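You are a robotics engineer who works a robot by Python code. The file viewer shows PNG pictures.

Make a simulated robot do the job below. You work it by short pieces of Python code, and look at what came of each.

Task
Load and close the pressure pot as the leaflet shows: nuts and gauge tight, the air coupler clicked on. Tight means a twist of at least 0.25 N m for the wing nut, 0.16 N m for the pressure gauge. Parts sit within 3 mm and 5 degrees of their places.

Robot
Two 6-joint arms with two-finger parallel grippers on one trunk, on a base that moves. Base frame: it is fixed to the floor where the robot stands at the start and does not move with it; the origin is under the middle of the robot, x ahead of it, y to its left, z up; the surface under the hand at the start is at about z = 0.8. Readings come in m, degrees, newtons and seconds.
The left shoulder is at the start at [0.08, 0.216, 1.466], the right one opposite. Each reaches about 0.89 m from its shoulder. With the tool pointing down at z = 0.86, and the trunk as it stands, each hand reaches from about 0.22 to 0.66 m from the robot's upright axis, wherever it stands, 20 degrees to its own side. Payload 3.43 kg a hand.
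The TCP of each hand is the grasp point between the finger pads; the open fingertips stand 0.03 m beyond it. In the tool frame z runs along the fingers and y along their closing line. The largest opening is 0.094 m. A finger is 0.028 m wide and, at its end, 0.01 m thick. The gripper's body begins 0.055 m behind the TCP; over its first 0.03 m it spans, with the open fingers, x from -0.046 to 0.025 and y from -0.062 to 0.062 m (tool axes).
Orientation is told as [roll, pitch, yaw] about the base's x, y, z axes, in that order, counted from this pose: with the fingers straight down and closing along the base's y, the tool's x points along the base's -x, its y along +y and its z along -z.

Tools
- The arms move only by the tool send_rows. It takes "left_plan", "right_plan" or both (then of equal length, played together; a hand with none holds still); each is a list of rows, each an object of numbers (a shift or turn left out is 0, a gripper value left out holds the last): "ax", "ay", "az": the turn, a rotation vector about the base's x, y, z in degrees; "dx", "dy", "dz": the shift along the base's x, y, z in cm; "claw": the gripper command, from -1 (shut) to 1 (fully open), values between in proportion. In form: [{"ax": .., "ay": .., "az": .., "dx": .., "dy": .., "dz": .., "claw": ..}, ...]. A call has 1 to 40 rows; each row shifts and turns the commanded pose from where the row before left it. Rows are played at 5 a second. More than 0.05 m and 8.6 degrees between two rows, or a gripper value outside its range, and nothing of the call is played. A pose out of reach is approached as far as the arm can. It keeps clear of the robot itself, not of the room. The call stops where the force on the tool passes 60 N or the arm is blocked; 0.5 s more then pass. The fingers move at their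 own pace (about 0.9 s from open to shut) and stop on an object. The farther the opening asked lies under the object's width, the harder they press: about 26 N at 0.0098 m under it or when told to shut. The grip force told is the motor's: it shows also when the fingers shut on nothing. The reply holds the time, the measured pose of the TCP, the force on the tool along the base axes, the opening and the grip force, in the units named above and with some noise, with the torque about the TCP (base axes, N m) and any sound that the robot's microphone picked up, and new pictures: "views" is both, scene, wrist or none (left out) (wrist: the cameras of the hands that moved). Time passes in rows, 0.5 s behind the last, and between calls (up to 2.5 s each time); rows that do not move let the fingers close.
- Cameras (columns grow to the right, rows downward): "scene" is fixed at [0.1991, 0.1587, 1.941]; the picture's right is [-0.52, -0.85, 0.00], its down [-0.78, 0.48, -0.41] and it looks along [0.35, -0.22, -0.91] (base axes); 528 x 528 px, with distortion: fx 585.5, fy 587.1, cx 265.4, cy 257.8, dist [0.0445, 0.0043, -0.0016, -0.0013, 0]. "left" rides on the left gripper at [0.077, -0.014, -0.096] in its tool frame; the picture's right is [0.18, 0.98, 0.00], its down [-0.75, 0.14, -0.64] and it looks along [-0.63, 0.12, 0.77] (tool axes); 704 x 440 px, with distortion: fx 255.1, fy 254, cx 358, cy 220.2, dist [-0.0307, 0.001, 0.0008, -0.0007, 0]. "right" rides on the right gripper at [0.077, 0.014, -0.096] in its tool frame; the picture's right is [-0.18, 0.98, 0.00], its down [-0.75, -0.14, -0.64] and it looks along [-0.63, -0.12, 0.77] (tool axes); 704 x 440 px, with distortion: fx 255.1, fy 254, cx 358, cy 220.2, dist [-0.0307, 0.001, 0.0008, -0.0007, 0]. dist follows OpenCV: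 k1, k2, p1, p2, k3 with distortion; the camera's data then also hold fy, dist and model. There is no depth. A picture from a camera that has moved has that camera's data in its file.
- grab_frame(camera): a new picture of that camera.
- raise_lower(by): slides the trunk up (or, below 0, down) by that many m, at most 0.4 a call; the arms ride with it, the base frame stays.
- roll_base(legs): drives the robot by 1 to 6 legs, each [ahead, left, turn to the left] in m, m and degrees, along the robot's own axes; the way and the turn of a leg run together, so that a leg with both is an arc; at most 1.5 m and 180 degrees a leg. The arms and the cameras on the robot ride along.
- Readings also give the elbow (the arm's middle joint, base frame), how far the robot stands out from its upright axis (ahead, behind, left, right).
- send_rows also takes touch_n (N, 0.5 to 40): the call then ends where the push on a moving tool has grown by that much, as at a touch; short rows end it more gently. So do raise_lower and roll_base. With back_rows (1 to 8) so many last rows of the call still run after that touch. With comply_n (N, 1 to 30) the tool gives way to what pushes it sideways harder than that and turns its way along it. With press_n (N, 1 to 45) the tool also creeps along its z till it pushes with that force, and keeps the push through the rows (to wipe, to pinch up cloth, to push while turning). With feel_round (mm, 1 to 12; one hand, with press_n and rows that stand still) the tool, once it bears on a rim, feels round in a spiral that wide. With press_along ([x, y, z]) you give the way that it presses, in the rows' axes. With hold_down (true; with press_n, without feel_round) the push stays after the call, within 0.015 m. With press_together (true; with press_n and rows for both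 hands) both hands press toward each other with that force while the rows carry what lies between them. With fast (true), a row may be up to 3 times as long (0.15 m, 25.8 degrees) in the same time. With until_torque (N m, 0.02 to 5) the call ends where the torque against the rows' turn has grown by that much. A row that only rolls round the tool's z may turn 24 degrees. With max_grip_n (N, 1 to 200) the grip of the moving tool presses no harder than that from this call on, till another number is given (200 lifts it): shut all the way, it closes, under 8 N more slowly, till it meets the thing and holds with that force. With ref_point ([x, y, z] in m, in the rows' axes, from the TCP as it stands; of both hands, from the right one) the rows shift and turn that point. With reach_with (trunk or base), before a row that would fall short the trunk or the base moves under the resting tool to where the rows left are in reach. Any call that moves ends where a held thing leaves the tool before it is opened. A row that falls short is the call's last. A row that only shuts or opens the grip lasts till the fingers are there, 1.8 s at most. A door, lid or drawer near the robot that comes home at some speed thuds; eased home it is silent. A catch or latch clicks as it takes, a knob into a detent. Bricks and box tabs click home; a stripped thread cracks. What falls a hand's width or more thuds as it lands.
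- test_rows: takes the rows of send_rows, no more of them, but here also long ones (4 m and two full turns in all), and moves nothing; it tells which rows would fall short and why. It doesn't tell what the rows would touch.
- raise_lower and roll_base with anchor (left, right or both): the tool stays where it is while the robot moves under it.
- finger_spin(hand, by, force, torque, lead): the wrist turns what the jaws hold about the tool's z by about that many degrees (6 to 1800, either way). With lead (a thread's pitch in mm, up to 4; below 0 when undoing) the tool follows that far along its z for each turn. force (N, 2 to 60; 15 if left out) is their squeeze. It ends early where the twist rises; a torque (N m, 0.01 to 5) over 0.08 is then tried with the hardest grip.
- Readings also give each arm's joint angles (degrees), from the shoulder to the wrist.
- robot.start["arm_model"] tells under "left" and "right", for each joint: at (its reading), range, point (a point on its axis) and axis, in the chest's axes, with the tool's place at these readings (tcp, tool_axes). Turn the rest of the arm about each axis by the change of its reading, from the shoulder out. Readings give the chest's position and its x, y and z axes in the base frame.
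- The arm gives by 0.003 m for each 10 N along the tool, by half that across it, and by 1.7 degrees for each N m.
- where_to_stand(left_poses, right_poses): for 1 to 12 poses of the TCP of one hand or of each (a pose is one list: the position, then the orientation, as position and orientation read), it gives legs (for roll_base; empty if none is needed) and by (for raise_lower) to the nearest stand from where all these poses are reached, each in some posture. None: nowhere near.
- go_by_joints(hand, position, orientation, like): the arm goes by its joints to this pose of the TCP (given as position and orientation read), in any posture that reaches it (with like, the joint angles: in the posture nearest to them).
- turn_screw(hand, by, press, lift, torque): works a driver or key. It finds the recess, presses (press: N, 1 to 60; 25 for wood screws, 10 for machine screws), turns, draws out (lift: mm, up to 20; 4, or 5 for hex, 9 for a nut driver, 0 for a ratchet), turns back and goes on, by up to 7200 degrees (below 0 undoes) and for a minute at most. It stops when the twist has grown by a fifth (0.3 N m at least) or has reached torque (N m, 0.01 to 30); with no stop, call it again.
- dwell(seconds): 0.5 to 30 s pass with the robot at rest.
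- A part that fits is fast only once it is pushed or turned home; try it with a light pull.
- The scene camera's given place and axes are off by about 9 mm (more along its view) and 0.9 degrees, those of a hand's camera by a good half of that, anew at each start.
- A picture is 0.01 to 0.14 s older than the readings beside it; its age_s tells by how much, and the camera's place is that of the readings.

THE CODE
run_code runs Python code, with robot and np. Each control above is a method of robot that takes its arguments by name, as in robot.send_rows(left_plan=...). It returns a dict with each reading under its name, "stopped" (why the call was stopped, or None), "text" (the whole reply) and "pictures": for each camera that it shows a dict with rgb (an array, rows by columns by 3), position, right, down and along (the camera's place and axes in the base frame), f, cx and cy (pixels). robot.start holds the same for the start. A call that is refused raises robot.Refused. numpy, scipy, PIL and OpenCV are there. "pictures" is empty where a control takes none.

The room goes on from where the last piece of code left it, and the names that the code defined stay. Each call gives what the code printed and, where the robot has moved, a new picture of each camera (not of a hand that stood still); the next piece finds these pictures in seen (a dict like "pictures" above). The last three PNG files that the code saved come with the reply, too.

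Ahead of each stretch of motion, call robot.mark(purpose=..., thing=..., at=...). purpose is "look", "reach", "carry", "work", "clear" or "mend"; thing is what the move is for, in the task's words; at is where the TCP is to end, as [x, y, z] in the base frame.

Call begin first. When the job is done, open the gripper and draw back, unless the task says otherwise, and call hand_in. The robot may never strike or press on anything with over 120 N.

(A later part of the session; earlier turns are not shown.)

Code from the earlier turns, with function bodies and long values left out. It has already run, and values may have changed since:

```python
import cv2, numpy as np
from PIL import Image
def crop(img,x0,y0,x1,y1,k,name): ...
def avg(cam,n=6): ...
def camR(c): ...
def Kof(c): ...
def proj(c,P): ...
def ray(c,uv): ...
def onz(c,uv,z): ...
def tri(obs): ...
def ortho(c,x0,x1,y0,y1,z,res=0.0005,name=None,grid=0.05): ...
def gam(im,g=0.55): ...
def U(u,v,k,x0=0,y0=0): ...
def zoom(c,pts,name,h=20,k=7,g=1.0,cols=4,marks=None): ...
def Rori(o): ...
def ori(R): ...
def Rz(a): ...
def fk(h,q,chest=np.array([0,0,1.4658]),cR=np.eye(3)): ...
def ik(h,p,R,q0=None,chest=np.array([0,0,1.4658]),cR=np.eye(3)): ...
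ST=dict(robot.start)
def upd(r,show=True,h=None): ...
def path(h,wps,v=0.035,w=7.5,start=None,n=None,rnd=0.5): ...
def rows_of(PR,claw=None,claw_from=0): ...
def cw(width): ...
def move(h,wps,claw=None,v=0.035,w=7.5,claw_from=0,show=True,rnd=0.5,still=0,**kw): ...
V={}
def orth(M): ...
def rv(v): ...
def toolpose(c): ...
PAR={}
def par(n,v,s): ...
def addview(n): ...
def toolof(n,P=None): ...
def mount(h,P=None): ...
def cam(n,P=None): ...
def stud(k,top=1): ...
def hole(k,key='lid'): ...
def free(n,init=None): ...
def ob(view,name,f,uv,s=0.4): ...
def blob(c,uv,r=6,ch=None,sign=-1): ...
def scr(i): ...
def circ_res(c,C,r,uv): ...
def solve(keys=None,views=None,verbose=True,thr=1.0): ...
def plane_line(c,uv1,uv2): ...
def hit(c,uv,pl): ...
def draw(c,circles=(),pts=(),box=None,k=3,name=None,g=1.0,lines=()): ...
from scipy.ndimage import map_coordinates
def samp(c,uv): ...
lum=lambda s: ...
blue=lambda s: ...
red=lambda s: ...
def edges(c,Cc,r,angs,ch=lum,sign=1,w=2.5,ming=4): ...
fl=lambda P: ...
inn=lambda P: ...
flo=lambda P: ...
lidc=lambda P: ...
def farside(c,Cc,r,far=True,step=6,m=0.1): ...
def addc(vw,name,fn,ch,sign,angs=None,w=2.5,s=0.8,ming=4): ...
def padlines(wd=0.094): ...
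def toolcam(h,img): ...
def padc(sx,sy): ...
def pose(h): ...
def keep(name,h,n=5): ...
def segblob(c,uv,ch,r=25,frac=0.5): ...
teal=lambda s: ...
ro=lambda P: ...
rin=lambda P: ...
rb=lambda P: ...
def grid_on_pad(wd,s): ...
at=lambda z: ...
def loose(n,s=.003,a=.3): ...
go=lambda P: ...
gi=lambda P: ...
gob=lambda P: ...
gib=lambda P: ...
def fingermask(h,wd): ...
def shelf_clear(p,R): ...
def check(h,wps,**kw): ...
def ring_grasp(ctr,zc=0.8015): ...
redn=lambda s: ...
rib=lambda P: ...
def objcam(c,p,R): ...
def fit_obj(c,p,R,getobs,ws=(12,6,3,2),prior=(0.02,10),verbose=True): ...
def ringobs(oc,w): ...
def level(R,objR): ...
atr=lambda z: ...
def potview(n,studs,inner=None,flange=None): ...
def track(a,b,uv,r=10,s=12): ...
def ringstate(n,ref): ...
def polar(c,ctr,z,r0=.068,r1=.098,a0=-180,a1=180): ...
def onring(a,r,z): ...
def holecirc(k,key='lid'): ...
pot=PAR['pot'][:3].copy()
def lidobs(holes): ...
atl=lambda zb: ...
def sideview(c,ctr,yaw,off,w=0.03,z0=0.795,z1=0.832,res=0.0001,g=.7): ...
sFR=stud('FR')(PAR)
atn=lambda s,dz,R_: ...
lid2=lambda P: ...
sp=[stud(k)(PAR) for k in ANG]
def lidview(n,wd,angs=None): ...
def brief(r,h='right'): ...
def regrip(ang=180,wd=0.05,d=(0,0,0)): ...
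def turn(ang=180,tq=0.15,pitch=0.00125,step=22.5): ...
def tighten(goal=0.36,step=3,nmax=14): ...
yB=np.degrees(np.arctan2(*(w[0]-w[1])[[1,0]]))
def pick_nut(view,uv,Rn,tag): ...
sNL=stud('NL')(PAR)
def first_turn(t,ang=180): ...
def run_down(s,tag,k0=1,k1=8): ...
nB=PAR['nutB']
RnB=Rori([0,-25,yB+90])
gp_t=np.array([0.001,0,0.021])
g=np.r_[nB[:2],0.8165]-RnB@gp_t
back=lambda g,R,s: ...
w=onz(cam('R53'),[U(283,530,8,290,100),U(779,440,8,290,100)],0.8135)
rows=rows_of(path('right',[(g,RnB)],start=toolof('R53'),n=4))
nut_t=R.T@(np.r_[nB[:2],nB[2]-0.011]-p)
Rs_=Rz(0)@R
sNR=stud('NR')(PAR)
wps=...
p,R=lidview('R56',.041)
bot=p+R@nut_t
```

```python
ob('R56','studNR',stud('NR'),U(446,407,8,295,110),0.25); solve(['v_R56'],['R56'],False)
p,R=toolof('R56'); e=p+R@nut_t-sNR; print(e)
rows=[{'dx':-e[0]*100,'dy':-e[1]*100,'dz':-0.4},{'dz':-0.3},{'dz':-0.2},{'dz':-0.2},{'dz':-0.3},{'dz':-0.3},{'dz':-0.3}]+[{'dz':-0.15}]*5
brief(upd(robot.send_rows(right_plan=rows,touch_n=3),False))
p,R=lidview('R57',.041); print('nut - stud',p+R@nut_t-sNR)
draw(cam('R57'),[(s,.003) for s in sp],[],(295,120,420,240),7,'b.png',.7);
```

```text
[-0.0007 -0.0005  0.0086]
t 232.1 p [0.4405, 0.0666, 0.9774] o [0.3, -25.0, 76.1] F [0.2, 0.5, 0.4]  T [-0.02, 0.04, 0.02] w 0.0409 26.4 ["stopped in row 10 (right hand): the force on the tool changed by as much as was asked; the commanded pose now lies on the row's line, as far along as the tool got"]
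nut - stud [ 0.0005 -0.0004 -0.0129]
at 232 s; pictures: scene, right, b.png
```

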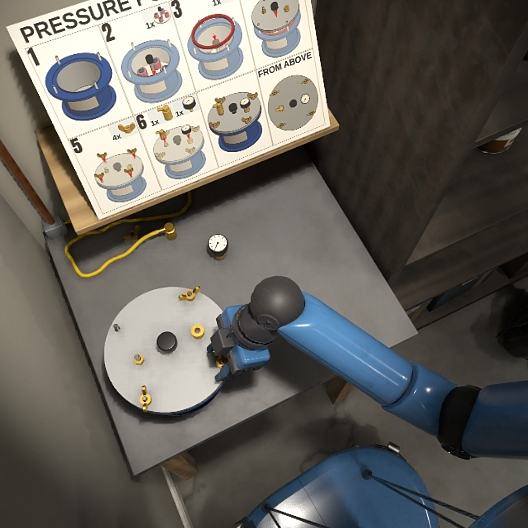

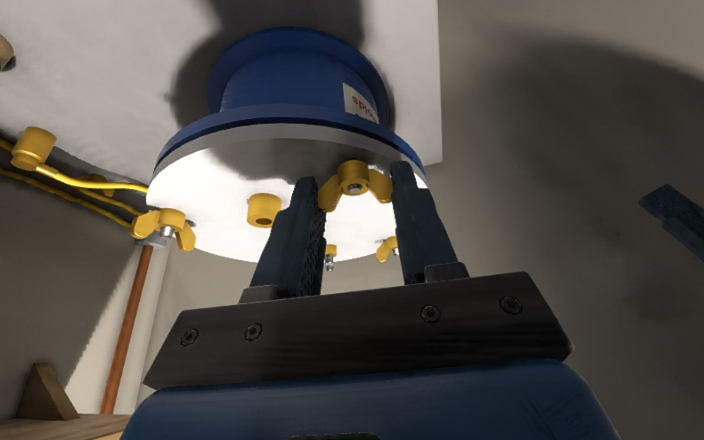

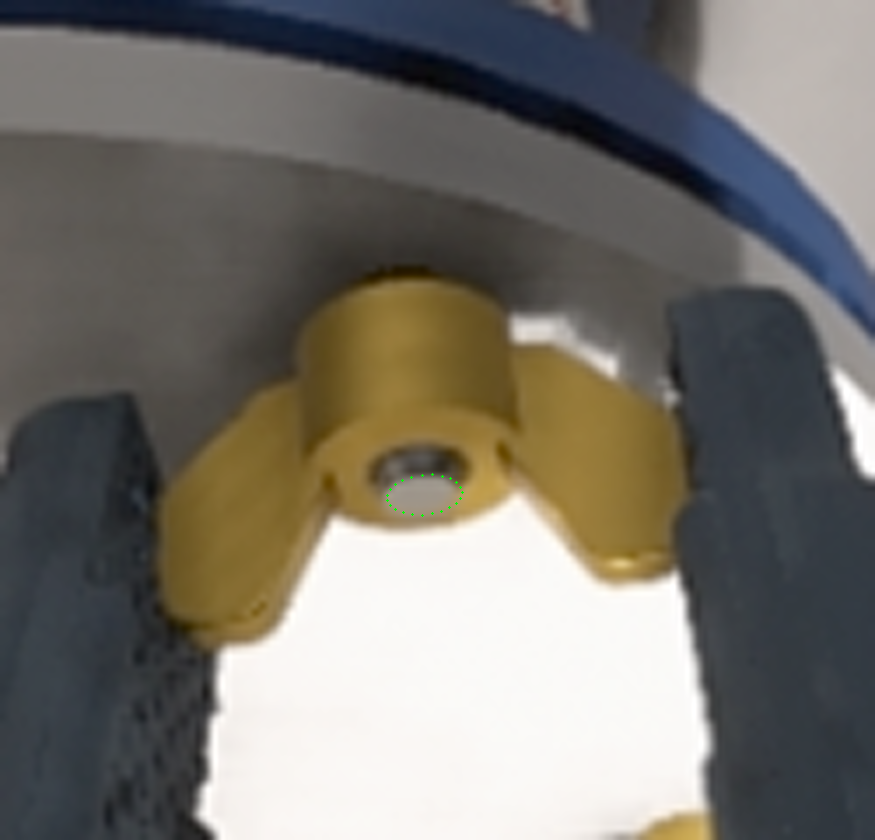

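```python
robot.mark(purpose='work',thing='wing nut',at=[sNR[0],sNR[1],0.967])
def upright(s,view,y0,y1,th):
    p,R=toolof(view); tg=s+[0,0,0.0188]
    rows=[{'claw':cw(0.054)}]+rows_of(path('right',[((p+tg)/2+[0,0,.003],[0,-th/2,(y0+y1)/2]),(tg,[0,0,y1])],w=8.2,start=(p,R),rnd=0))
    brief(upd(robot.send_rows(right_plan=rows),False))
    p,R=lidview(view+'u',.054); print('tcp - target',p-tg,ori(R)); return tg-p,R
e,R=upright(sNR,'R57',76.2,166.2,25)
crop(gam(V['R57u']['rgb'],.7),280,130,440,260,6,'a.png')
```

```text
t 235.8 p [0.442, 0.0748, 0.9734] o [0.1, 0.1, 166.4] F [0.3, -0.2, 0.5]  T [-0.02, 0.01, 0.02] w 0.0538 0.1 []
tcp - target [0.0001 0.0011 0.0003] [  0.0573   0.0965 166.3621]
at 236 s; pictures: scene, right, a.png
```

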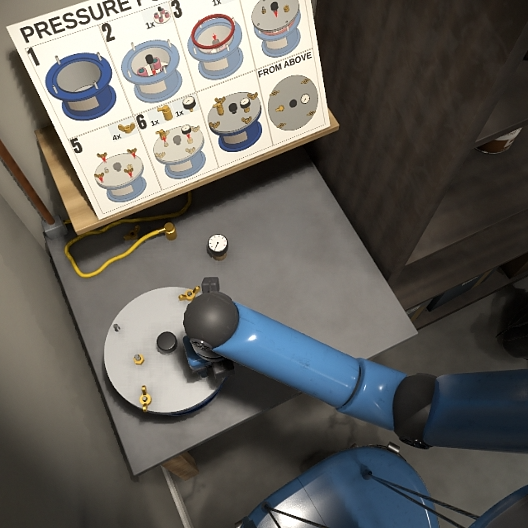

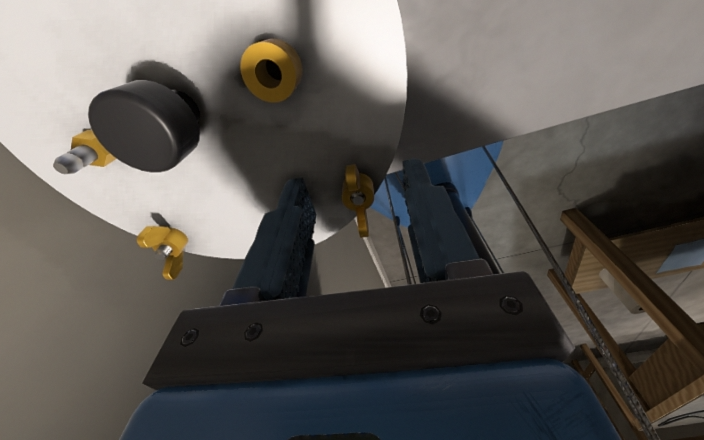

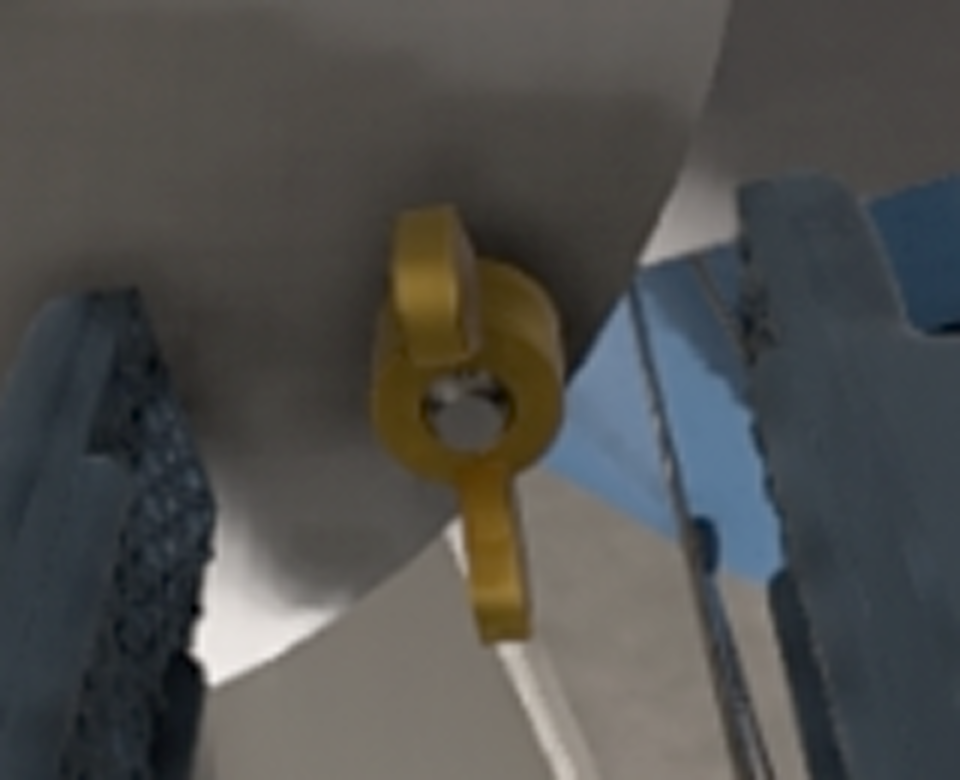

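```python
def close_at(e): return brief(upd(robot.send_rows(right_plan=[{'dx':e[0]*100,'dy':e[1]*100,'dz':e[2]*100,'claw':-1},{'claw':-1}]),False))
def run_down(s,tag,k0=1,k1=8):
    e=np.zeros(3)
    for k in range(k0,k1):
        regrip(d=e)
        p,R=lidview('%s%d'%(tag,k),.017); e=s+[0,0,0.0188-0.000625*k]-p; e=e*0.6*(np.abs(e)>0.0006)
        r=turn(tq=0.2)
        if r['stopped']: break
    p,R=lidview('%s_end'%tag,.017); print('tcp - stud',p-s)
    crop(np.hstack([gam(V[n]['rgb'],.7)[140:260,310:410] for n in ['%s%d'%(tag,k0),'%s_end'%tag]]),0,0,200,120,6,'a.png')
close_at(e)
r=turn(tq=0.2,pitch=0.0025)
if not r['stopped']: run_down(sNR,'Rc',1,4)
```

```text
t 236.7 p [0.4426, 0.0743, 0.9727] o [0.1, 0.1, 166.4] F [0.0, -0.3, 0.3]  T [-0.02, 0.0, 0.01] w 0.0168 26.1 []
t 238.7 p [0.4429, 0.0747, 0.9709] o [0.0, -0.1, -13.6] F [3.4, -1.0, 0.4]  T [0.02, -0.01, 0.01] w 0.0168 26.3 []
t 242.3 p [0.443, 0.0745, 0.9697] o [0.0, 0.1, 166.6] F [-0.2, -1.0, 0.1]  T [0.04, 0.02, 0.0] w 0.0168 26.3 []
t 244.3 p [0.4424, 0.0745, 0.9695] o [0.2, 0.0, -13.6] F [2.2, -2.4, 0.0]  T [0.0, 0.01, 0.07] w 0.0168 25.8 []
t 248.1 p [0.4416, 0.0738, 0.9698] o [0.2, 0.2, 166.8] F [-0.6, -0.7, -0.8]  T [0.01, -0.04, 0.01] w 0.0168 25.4 []
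t 250.1 p [0.4436, 0.0732, 0.9699] o [0.2, 0.3, -13.4] F [-0.4, -0.5, 1.5]  T [0.0, -0.01, 0.02] w 0.0168 26.0 []
t 253.7 p [0.4435, 0.0733, 0.9695] o [0.1, 0.1, 166.8] F [-0.8, -0.2, 0.2]  T [0.03, 0.03, 0.0] w 0.0168 25.5 []
t 255.8 p [0.443, 0.0734, 0.9689] o [0.1, 0.1, -13.5] F [-0.3, 0.4, 0.6]  T [-0.02, 0.02, 0.05] w 0.0168 25.9 []
tcp - stud [-0.0001  0.0001  0.0153]
at 256 s; pictures: scene, right, a.png
```

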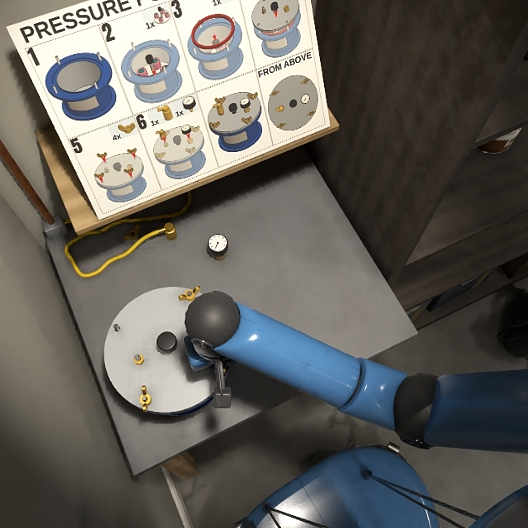

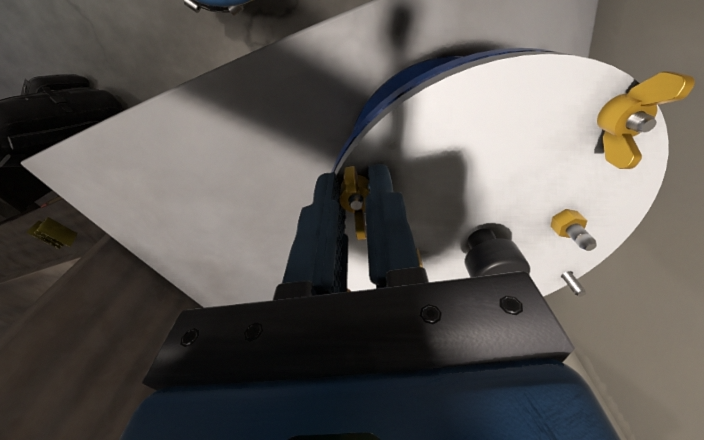

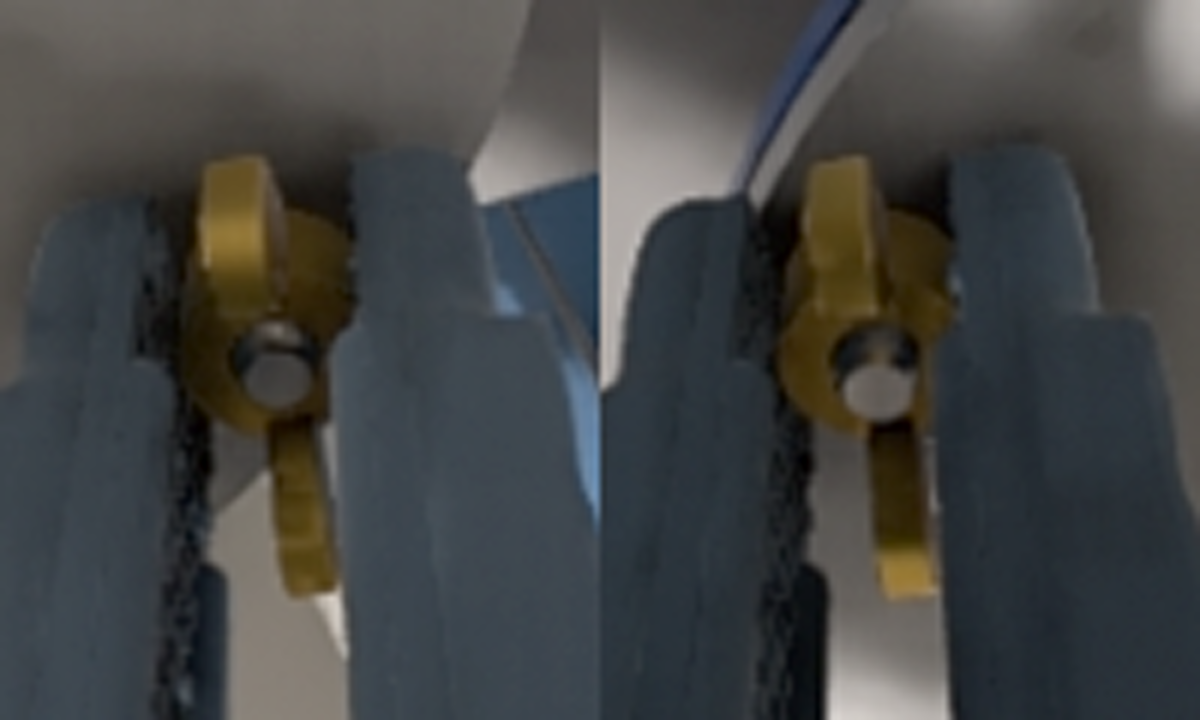

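```python
run_down(sNR,'Rc',4,8)
```

```text
t 259.3 p [0.4433, 0.0733, 0.9687] o [0.0, -0.1, 166.7] F [-1.2, -1.0, 0.2]  T [0.01, -0.04, -0.02] w 0.0168 25.7 []
t 261.3 p [0.4423, 0.0738, 0.9678] o [0.0, 0.0, -13.5] F [0.1, 0.1, 0.4]  T [0.0, -0.02, 0.02] w 0.0168 25.3 []
t 264.9 p [0.4432, 0.0733, 0.9689] o [0.0, 0.1, 166.8] F [0.2, 0.1, 0.5]  T [0.04, 0.01, 0.01] w 0.0168 25.9 []
t 267.0 p [0.4419, 0.0738, 0.9685] o [0.0, 0.1, -13.7] F [-0.6, -0.4, 0.1]  T [0.01, 0.04, 0.03] w 0.0168 26.5 []
t 270.7 p [0.442, 0.0737, 0.9683] o [0.0, 0.1, 166.7] F [0.0, 1.0, -0.2]  T [-0.02, 0.01, 0.0] w 0.0168 26.4 []
t 272.7 p [0.4419, 0.0733, 0.9672] o [0.0, 0.0, -13.4] F [0.3, 0.1, 0.9]  T [-0.04, 0.02, 0.02] w 0.0168 25.7 []
t 276.7 p [0.4422, 0.0733, 0.9668] o [0.2, -0.1, 166.6] F [0.6, -0.8, 0.8]  T [0.04, 0.0, -0.01] w 0.0168 26.3 []
t 278.7 p [0.4424, 0.0742, 0.966] o [0.1, 0.0, -13.5] F [-0.1, -1.0, -0.7]  T [-0.02, 0.01, 0.05] w 0.0168 25.8 []
tcp - stud [-0.0001  0.0002  0.0128]
at 279 s; pictures: scene, a.png
```

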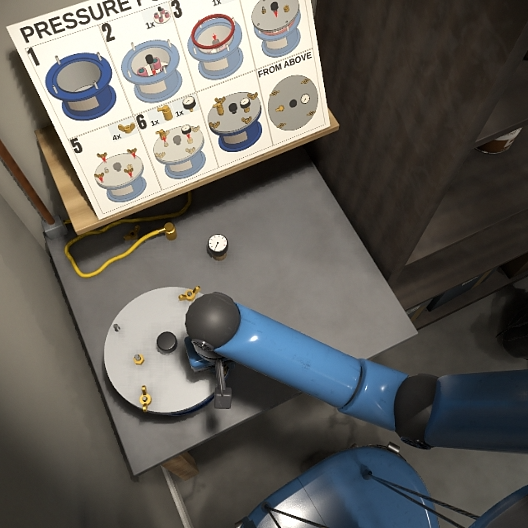

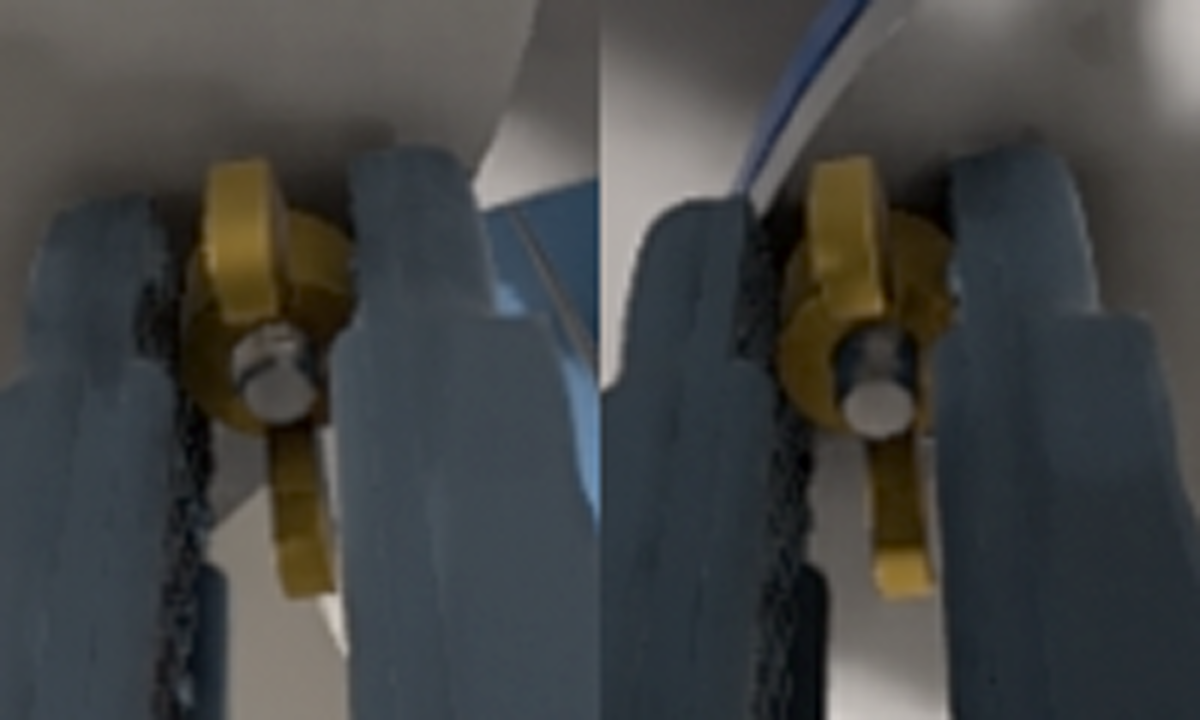

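```python
brief(upd(robot.send_rows(right_plan=[{'az':-9,'dz':0.005}]*5),False))
def tighten2(goal=0.37,room=55):
    done=0
    while done<room:
        tz=ST['right_wrist_torque'][2]
        if tz>=goal: break
        a=float(np.clip((goal-tz)/0.008*0.6,4,14)); a=min(a,room-done); done+=a
        r=brief(upd(robot.send_rows(right_plan=[{'az':-a/2}]*2),False))
        if r['stopped']: break
tighten2()
keep('R58','right'); crop(gam(V['R58']['rgb'],.7),300,140,420,260,6,'a.png')
```

```text
t 280.5 p [0.4424, 0.0743, 0.9658] o [0.1, -0.1, -58.0] F [-0.6, -0.2, -0.8]  T [0.0, 0.2, 0.26] w 0.0162 25.5 []
t 281.2 p [0.4424, 0.0743, 0.9658] o [0.0, 0.0, -65.7] F [-0.5, -0.7, 0.0]  T [-0.09, -0.13, 0.55] w 0.0161 25.8 []
at 281 s; pictures: scene, right, a.png
```

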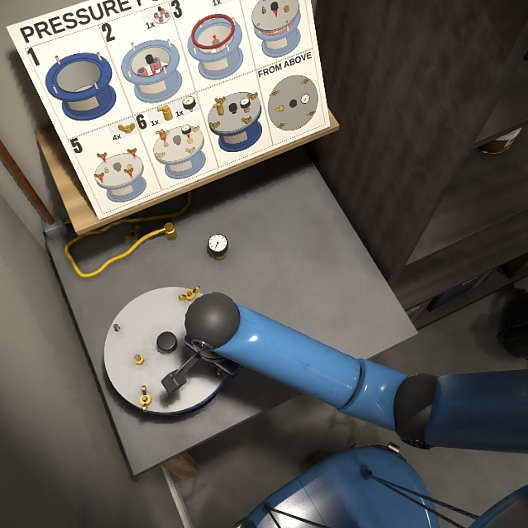

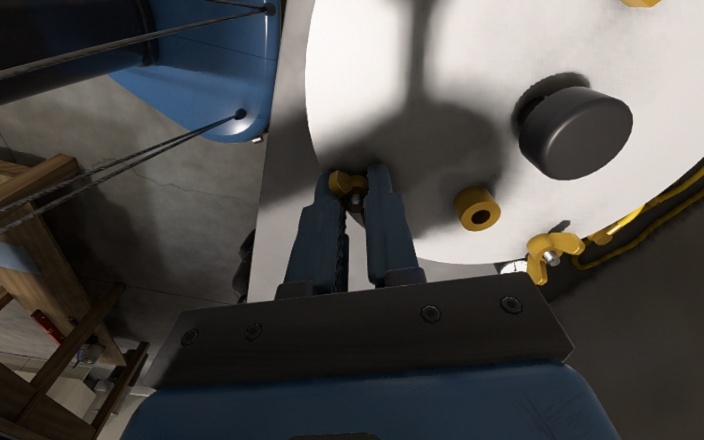

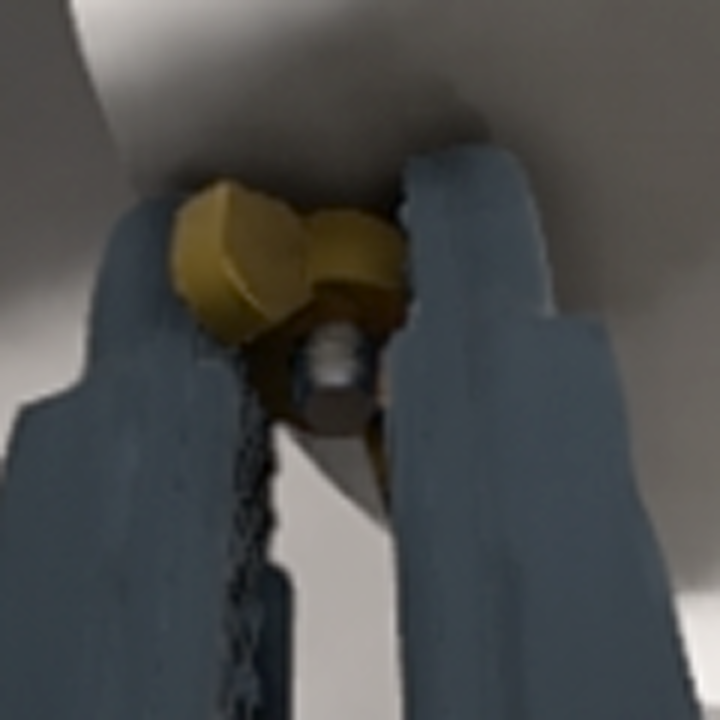

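```python
def meanT(n=4):
    T=[upd(robot.dwell(seconds=0.5),False)['right_wrist_torque'] for i in range(n)]; print(np.array(T)[:,2],np.mean(T,0)); return np.mean(T,0)[2]
meanT(5); print(ST['text'])
```

```text
[0.36 0.29 0.34 0.29 0.19] [0.066 0.09  0.294]
t: 283.8
left_position: [0.1941, 0.2152, 0.956]
left_orientation: [-0.4, -20.0, 0.1]
left_ft_force: [-0.4, 0.4, -0.3]
left_mean force: [-0.06, 0.45, 0.1]
left_wrist_torque: [0.0, 0.0, -0.01]
left_grip_width: 0.0939
left_finger_force: 0.1
left_joint angles: [0.9, -54.4, 0.0, 143.4, 0.6, -69.0, -1.1]
left_elbow: [-0.1914, 0.2111, 1.1881]
right_position: [0.4425, 0.0743, 0.9659]
right_orientation: [-0.1, 0.1, -66.3]
right_ft_force: [-1.8, 0.5, -0.4]
right_mean force: [-0.56, -0.17, -0.23]
right_wrist_torque: [-0.08, -0.09, 0.19]
right_grip_width: 0.0161
right_finger_force: 25.6
right_joint angles: [-38.6, 18.8, 0.0, 90.5, 0.0, -109.3, 104.8]
right_elbow: [0.1982, -0.1192, 1.1027]
trunk travel left (down, up): [-0.764, 0.076]
robot x, y, heading: [-0.0011, 0.003, -0.1]
stands out: [0.497, 0.332, 0.305, 0.314]
chest position: [0.001, 0.0001, 1.4326]
chest axes: [[1.0, 0.0, -0.0002], [0.0, 1.0, 0.0], [0.0002, 0.0, 1.0]]
at 284 s; pictures: scene
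```

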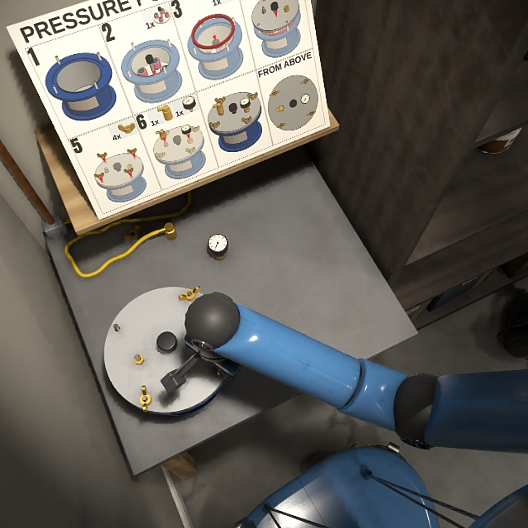

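```python
brief(upd(robot.send_rows(right_plan=[{'az':-5.5}]*2),False)); meanT(4)
def zz(n,P): return proj(cam(n),P)[0]
vs=['S2','R44','Ra7','R45','R42','R28','R53','R56']
P0=tri([(cam('S2'),U(417,203,4.5,40,190)),(cam('R44'),U(1257,541,4,220,60))]); print(P0)
zoom([V[n] for n in vs],[zz(n,P0[0]) for n in vs],'a.png',h=30,k=6,g=.6)
```

```text
t 285.0 p [0.4425, 0.0743, 0.9659] o [0.0, 0.0, -76.5] F [-0.9, -0.7, -4.3]  T [0.28, 0.16, 0.65] w 0.0161 25.7 []
[0.54 0.43 0.51 0.49] [-0.04   -0.05    0.4925]
(array([0.8117, 0.0879, 0.8187]), array([0.0004, 0.0004]))
at 287 s; pictures: scene, right, a.png
```

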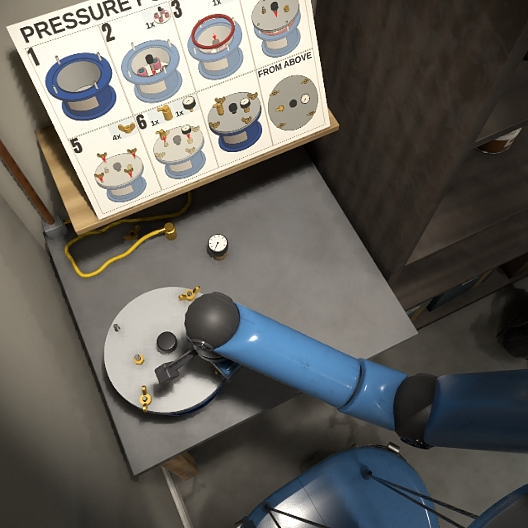

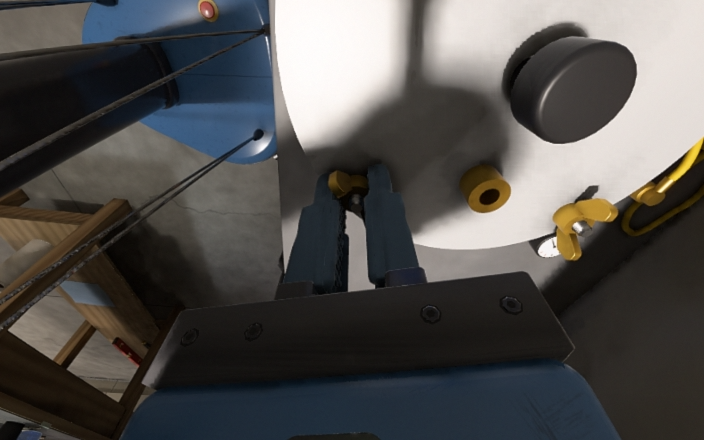

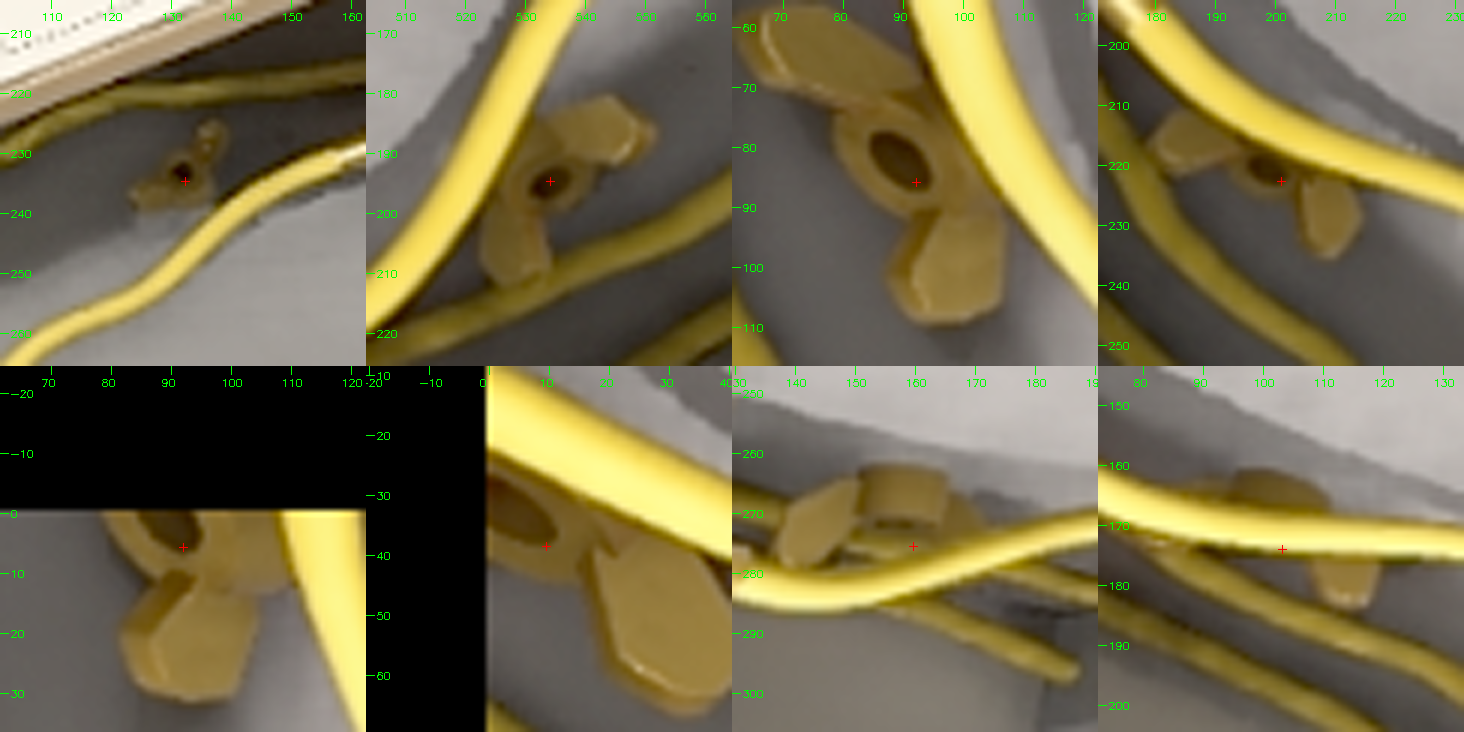

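```python
nD,e=tri([(cam('S2'),(131.9,233.3)),(cam('R44'),(533.9,194.9)),(cam('Ra7'),(89.5,82.4)),(cam('R28'),(3.8,32.6))]); print(nD,e)
w=onz(cam('Ra7'),[(68,61),(94,105.5)],0.822); print('wing dir',np.degrees(np.arctan2(*(w[1]-w[0])[[1,0]])),w)
yel=lambda s:(s[...,0]+s[...,1])/2-s[...,2]
def hose_pt(y,x0,x1,views,zs=np.arange(0.803,0.86,0.001)):
    X,Z=np.meshgrid(np.arange(x0,x1,0.001),zs); P=np.c_[X.ravel(),np.full(X.size,y),Z.ravel()]; sc=np.zeros(len(P))
    for n in views:
        c=cam(n); im=c['rgb'].astype(float); m=((im[...,1]-im[...,2])/(im[...,1]+10)>0.42)&(im[...,1]>0.78*im[...,0])
        d=cv2.distanceTransform(m.astype(np.uint8),cv2.DIST_L2,3)-cv2.distanceTransform((~m).astype(np.uint8),cv2.DIST_L2,3)
        uv=proj(c,P); sc+=np.clip(map_coordinates(d,[uv[:,1],uv[:,0]],order=1,cval=-3),-3,4)
    return P[sc.argmax()],sc.max()
vs=['S20','R44','Ra7','R45','R16','R53','R56']
H1=[hose_pt(y,0.75,0.81,vs) for y in np.arange(0.05,0.22,0.015)]; H2=[hose_pt(y,0.815,0.88,vs) for y in np.arange(-0.02,0.2,0.02)]
for h in H1+H2: print(h[0],round(h[1],1))
cp,e=tri([(cam('S2'),U(581,163,4.5,40,190)),(cam('R44'),U(1030,704,4,220,60)),(cam('R16'),U(228,243,2.2))]); print('coupler top',cp,e)
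vs=['S2','R44','R45','R16','R53','R56','R57','R18']
zoom([V[n] for n in vs],[zz(n,cp-[0,0,.015]) for n in vs],'a.png',h=36,k=5,g=.7)
```

```text
[0.8181 0.0868 0.8128] [0.0005 0.0003 0.0009 0.001 ]
wing dir 104.2147413329497 [[0.8221 0.0697 0.822 ]
 [0.8133 0.1043 0.822 ]]
[0.78  0.05  0.841] 24.4
[0.783 0.065 0.837] 23.4
[0.785 0.08  0.83 ] 22.3
[0.785 0.095 0.822] 23.3
[0.783 0.11  0.815] 22.5
[0.783 0.125 0.811] 21.1
[0.788 0.14  0.806] 17.0
[0.788 0.155 0.806] 17.6
[0.785 0.17  0.805] 16.6
[0.781 0.185 0.804] 15.8
[0.782 0.2   0.804] 9.9
[0.788 0.215 0.805] 9.1
[ 0.817 -0.02   0.808] -12.2
[0.827 0.    0.805] -9.4
[0.865 0.02  0.82 ] -11.7
[0.819 0.04  0.806] -8.6
[0.844 0.06  0.81 ] -1.9
[0.859 0.08  0.806] 1.3
[0.86 0.1  0.81] 2.3
[0.86  0.12  0.812] 7.6
[0.866 0.14  0.805] 9.6
[0.873 0.16  0.807] 6.1
[0.874 0.18  0.808] 4.1
coupler top [0.7802 0.0153 0.839 ] [0.0002 0.0002 0.0001]
at 287 s; pictures: a.png
```

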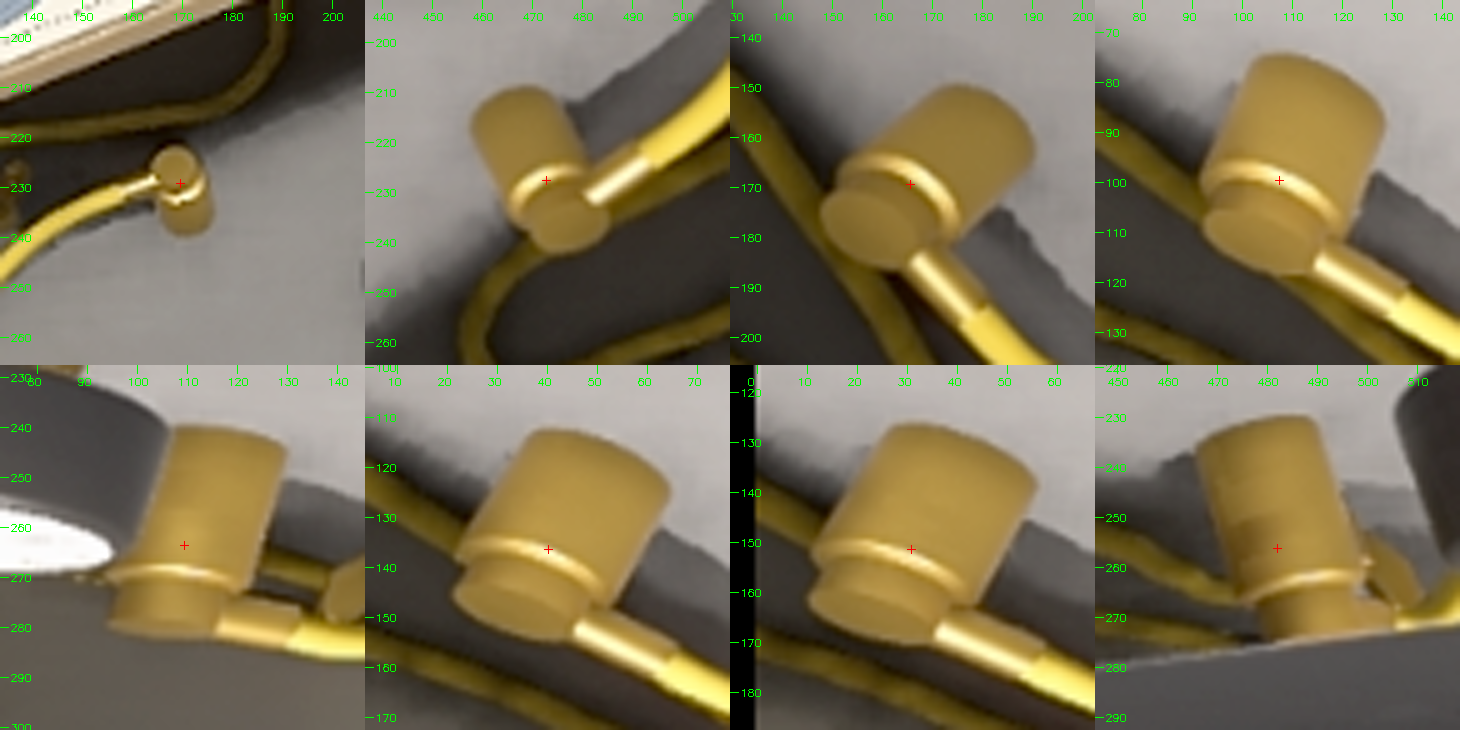

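```python
p,R=pose('right')
robot.mark(purpose='clear',thing='wing nut',at=(p+[0,0,.03]).tolist())
upd(robot.send_rows(right_plan=[{'claw':cw(0.052)}]),False)
keep('R59','right')
nD[2]=0.811; RnD=Rori([0,-35,14]); gp_t=np.array([0.001,0,0.021]); g=np.r_[nD[:2],0.8170]-RnD@gp_t
robot.mark(purpose='reach',thing='wing nut',at=g.tolist())
wps=[(p+[0,0,0.03],[6,0,-70]),([0.455,-0.01,0.995],[6,-10,-40]),([0.58,-0.04,0.98],[0,-45,14])]
check('right',wps,w=8,rnd=0.3)
c=cam('S21'); print('legs',onz(c,[(332,404),(322,391),(182,479),(196,472)],0.0))
```

```text
shelf clearance 0.1557 | every row is in reach
legs [[ 0.3745 -0.2411  0.    ]
 [ 0.4263 -0.2366  0.    ]
 [ 0.4287  0.2812  0.    ]
 [ 0.4238  0.2351  0.    ]]
at 288 s; pictures: scene, right
```

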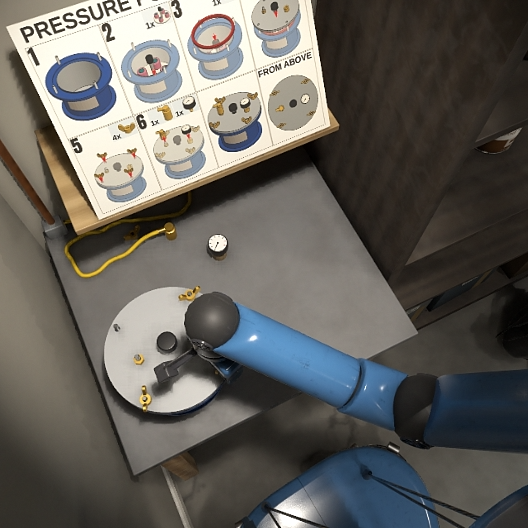

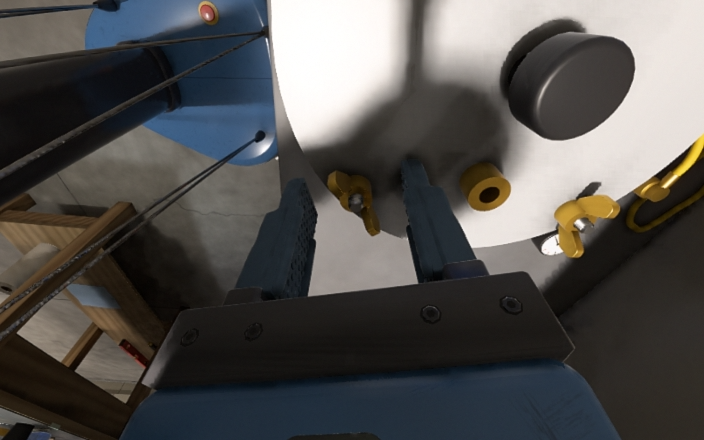

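```python
wps=[(p+[0,0,0.037],[6,0,-70]),([0.455,-0.01,1.0],[6,-10,-40]),([0.585,-0.03,0.985],[0,-45,14])]
check('right',wps,w=8,rnd=0.3)
move('right',wps,w=8,rnd=0.3,show=False);brief(ST)
keep('R60','right')
r=upd(robot.roll_base(legs=[[0.115,-0.008,0]]))
keep('S22','scene',10);keep('R61','right')
```

```text
shelf clearance 0.1515 | every row is in reach
t 291.9 p [0.5839, -0.03, 0.9845] o [0.0, -44.8, 14.2] F [0.0, -0.1, 0.6] [-0.42, 0.12, -2.04] T [-0.03, 0.02, 0.0] w 0.0523 0.1 []
t: 293.6
left_position: [0.3057, 0.2082, 0.9568]
left_orientation: [-0.2, -20.1, 0.0]
left_ft_force: [-0.1, -0.7, -0.6]
left_wrist_torque: [-0.01, -0.01, 0.0]
left_grip_width: 0.0939
left_finger_force: 0.0
left_joint angles: [0.9, -54.4, 0.0, 143.4, 0.6, -69.0, -1.1]
right_position: [0.6967, -0.0389, 0.9852]
right_orientation: [-0.1, -45.1, 14.0]
right_ft_force: [0.5, -0.2, 0.0]
right_wrist_torque: [0.0, 0.02, 0.01]
right_grip_width: 0.0523
right_finger_force: 0.1
right_joint angles: [-22.5, 6.6, 0.0, 99.7, -6.8, -61.8, 9.2]
robot x, y, heading: [0.1109, -0.0057, -0.2]
chest position: [0.1114, -0.0079, 1.4315]
at 294 s; pictures: scene, right, left
```

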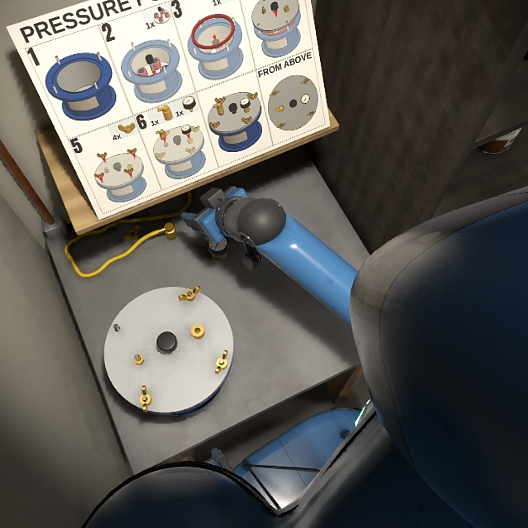

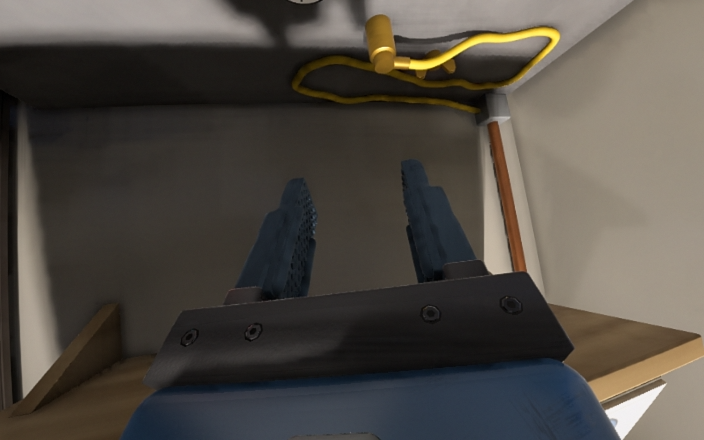

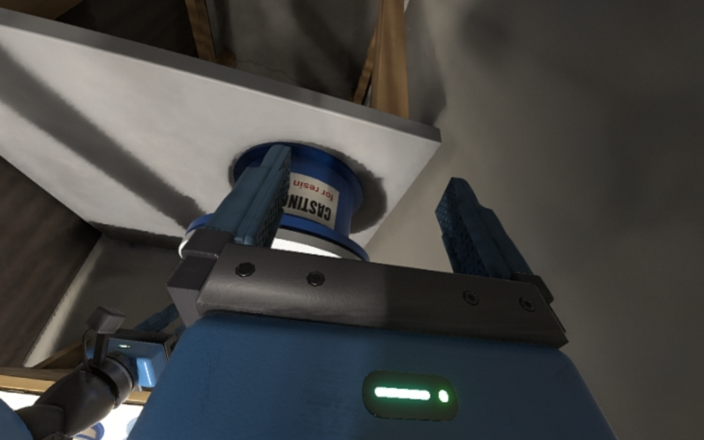

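```python
brief(upd(robot.raise_lower(by=-0.075),False))
keep('R62','right')
vs=['R60','R61','R62']
Image.fromarray(np.hstack([draw(cam(n),[(cp,.009),(np.r_[cp[:2],.80],.012),(np.r_[cp[:2],.828],.012),(np.r_[nD[:2],.8],.0086)],[],(int(zz(n,cp)[0])-30,max(int(zz(n,cp)[1])-70,0),int(zz(n,cp)[0])+70,max(int(zz(n,cp)[1])-70,0)+100),5,None,.7) for n in vs])).save('a.png')
HANDPTS=np.array([[x,y,z] for x,y,z in [(.098,.03,-.105),(.098,-.004,-.105),(.086,.03,-.086),(.086,-.004,-.086),(.082,.03,-.122),(.082,-.004,-.122),(.025,.056,-.055),(.025,-.056,-.055),(.025,.056,-.1),(.025,-.056,-.1),(-.025,.056,-.055),(-.025,-.056,-.055),(-.046,0,-.055)]])
def cyl_d(P,c,r,ztop):
    dr=np.hypot(P[:,0]-c[0],P[:,1]-c[1])-r; dz=P[:,2]-ztop
    return np.where((dr>0)|(dz>0),np.hypot(np.maximum(dr,0),np.maximum(dz,0)),np.maximum(dr,dz)).min()
OBST={'lid':(pot,.112,.935),'FR':(sFR,.021,.958),'NR':(sNR,.021,.958),'FL':(stud('FL')(PAR),.021,.958),'NL':(sNL,.021,.958),'knob':(pot,.017,.969),'gauge':(PAR['gauge'],.022,.855),'coupler':(cp,.012,.84)}
HOSE=np.array([cp-[0,0,.003]]+[h[0] for h in H1]); HOSE=np.c_[[np.interp(np.arange(0.016,.2,.002),HOSE[:,1],HOSE[:,k]) for k in range(3)]].T
def clearances(wps,wd,hose=True,**kw):
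    F=np.array([[x,s*(wd/2+t),z] for s in(-1,1) for x in(-.014,0,.014) for z in np.arange(-.055,.031,.005) for t in (0,.005,.01 if z>.008 else .017)])
    out={}
    for p,R in zip(*path('right',wps,n=60,**kw)):
        P=p+np.r_[HANDPTS,F]@R.T
        for k,o in OBST.items(): out[k]=min(out.get(k,9),cyl_d(P,*o))
        if hose: out['hose']=min(out.get('hose',9),np.linalg.norm(P[:,None]-HOSE[None],axis=2).min()-.004)
        out['table']=min(out.get('table',9),P[:,2].min()-.8)
    print({k:round(float(v),4) for k,v in out.items() if v<0.05}); check('right',wps,**kw)
wps=[([0.765,0.015,0.90],[0,-45,14]),(g+[-0.006,-0.004,0.055],[0,-44,14]),(g+[0,0,0.028],[0,-39,14])]
clearances(wps+[(g,RnD)],.052,v=0.025,rnd=0.3)
```

```text
t 295.1 p [0.6992, -0.0377, 0.9103] o [0.0, -45.0, 14.1] F [0.6, 0.0, 0.0]  T [0.02, 0.02, -0.02] w 0.0523 0.0 []
{'lid': 0.0367, 'FR': 0.036, 'gauge': 0.0265, 'coupler': 0.0141, 'hose': 0.0065, 'table': 0.0022}
shelf clearance 0.0194 | every row is in reach
at 295 s; pictures: scene, right, left, a.png
```

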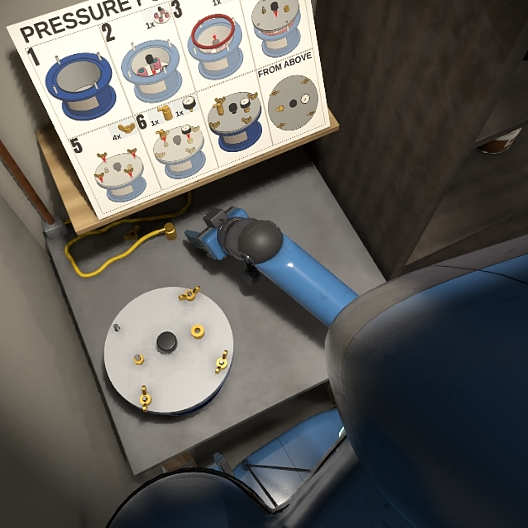

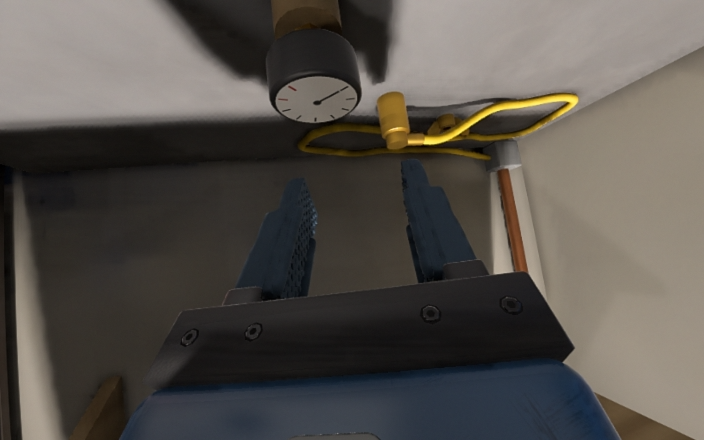

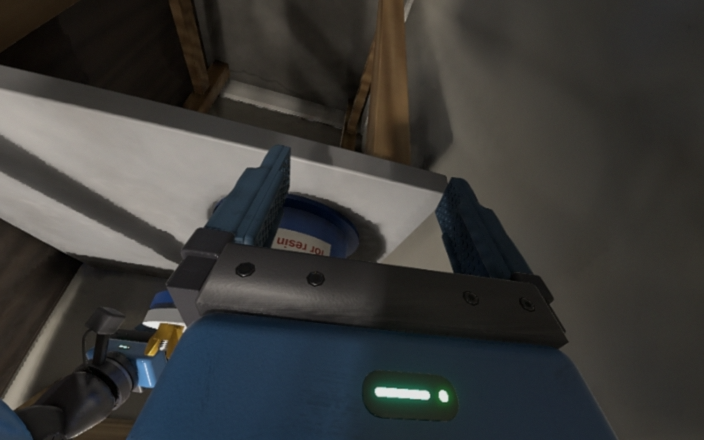

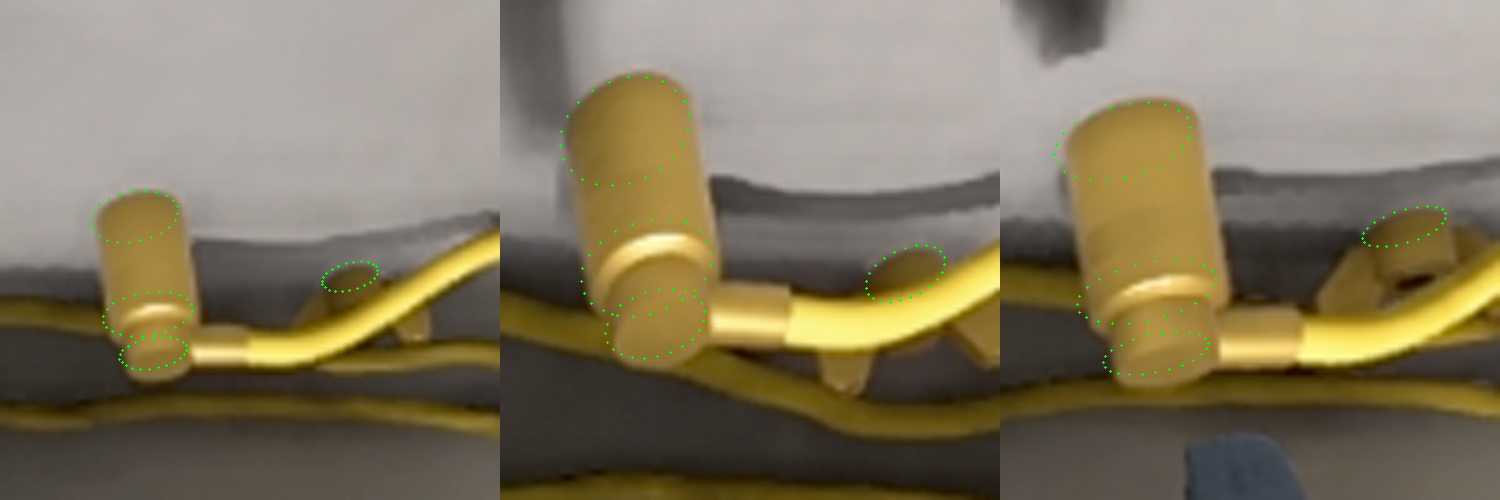

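```python
move('right',wps,v=0.025,rnd=0.3,show=False);brief(ST)
keep('R63','right')
draw(cam('R63'),[(np.r_[nD[:2],.811],.0086),(np.r_[nD[:2],.811],.004),(np.r_[nD[:2],.80],.0086)],list(HOSE[::5]),(150,60,480,260),4.5,'a.png',.6);
```

```text
t 297.4 p [0.807, 0.0833, 0.8614] o [-0.1, -38.9, 13.9] F [-0.2, -0.4, 0.3] [-0.42, 0.12, -2.04] T [0.01, -0.02, 0.03] w 0.0523 0.0 []
at 297 s; pictures: scene, right, a.png
```

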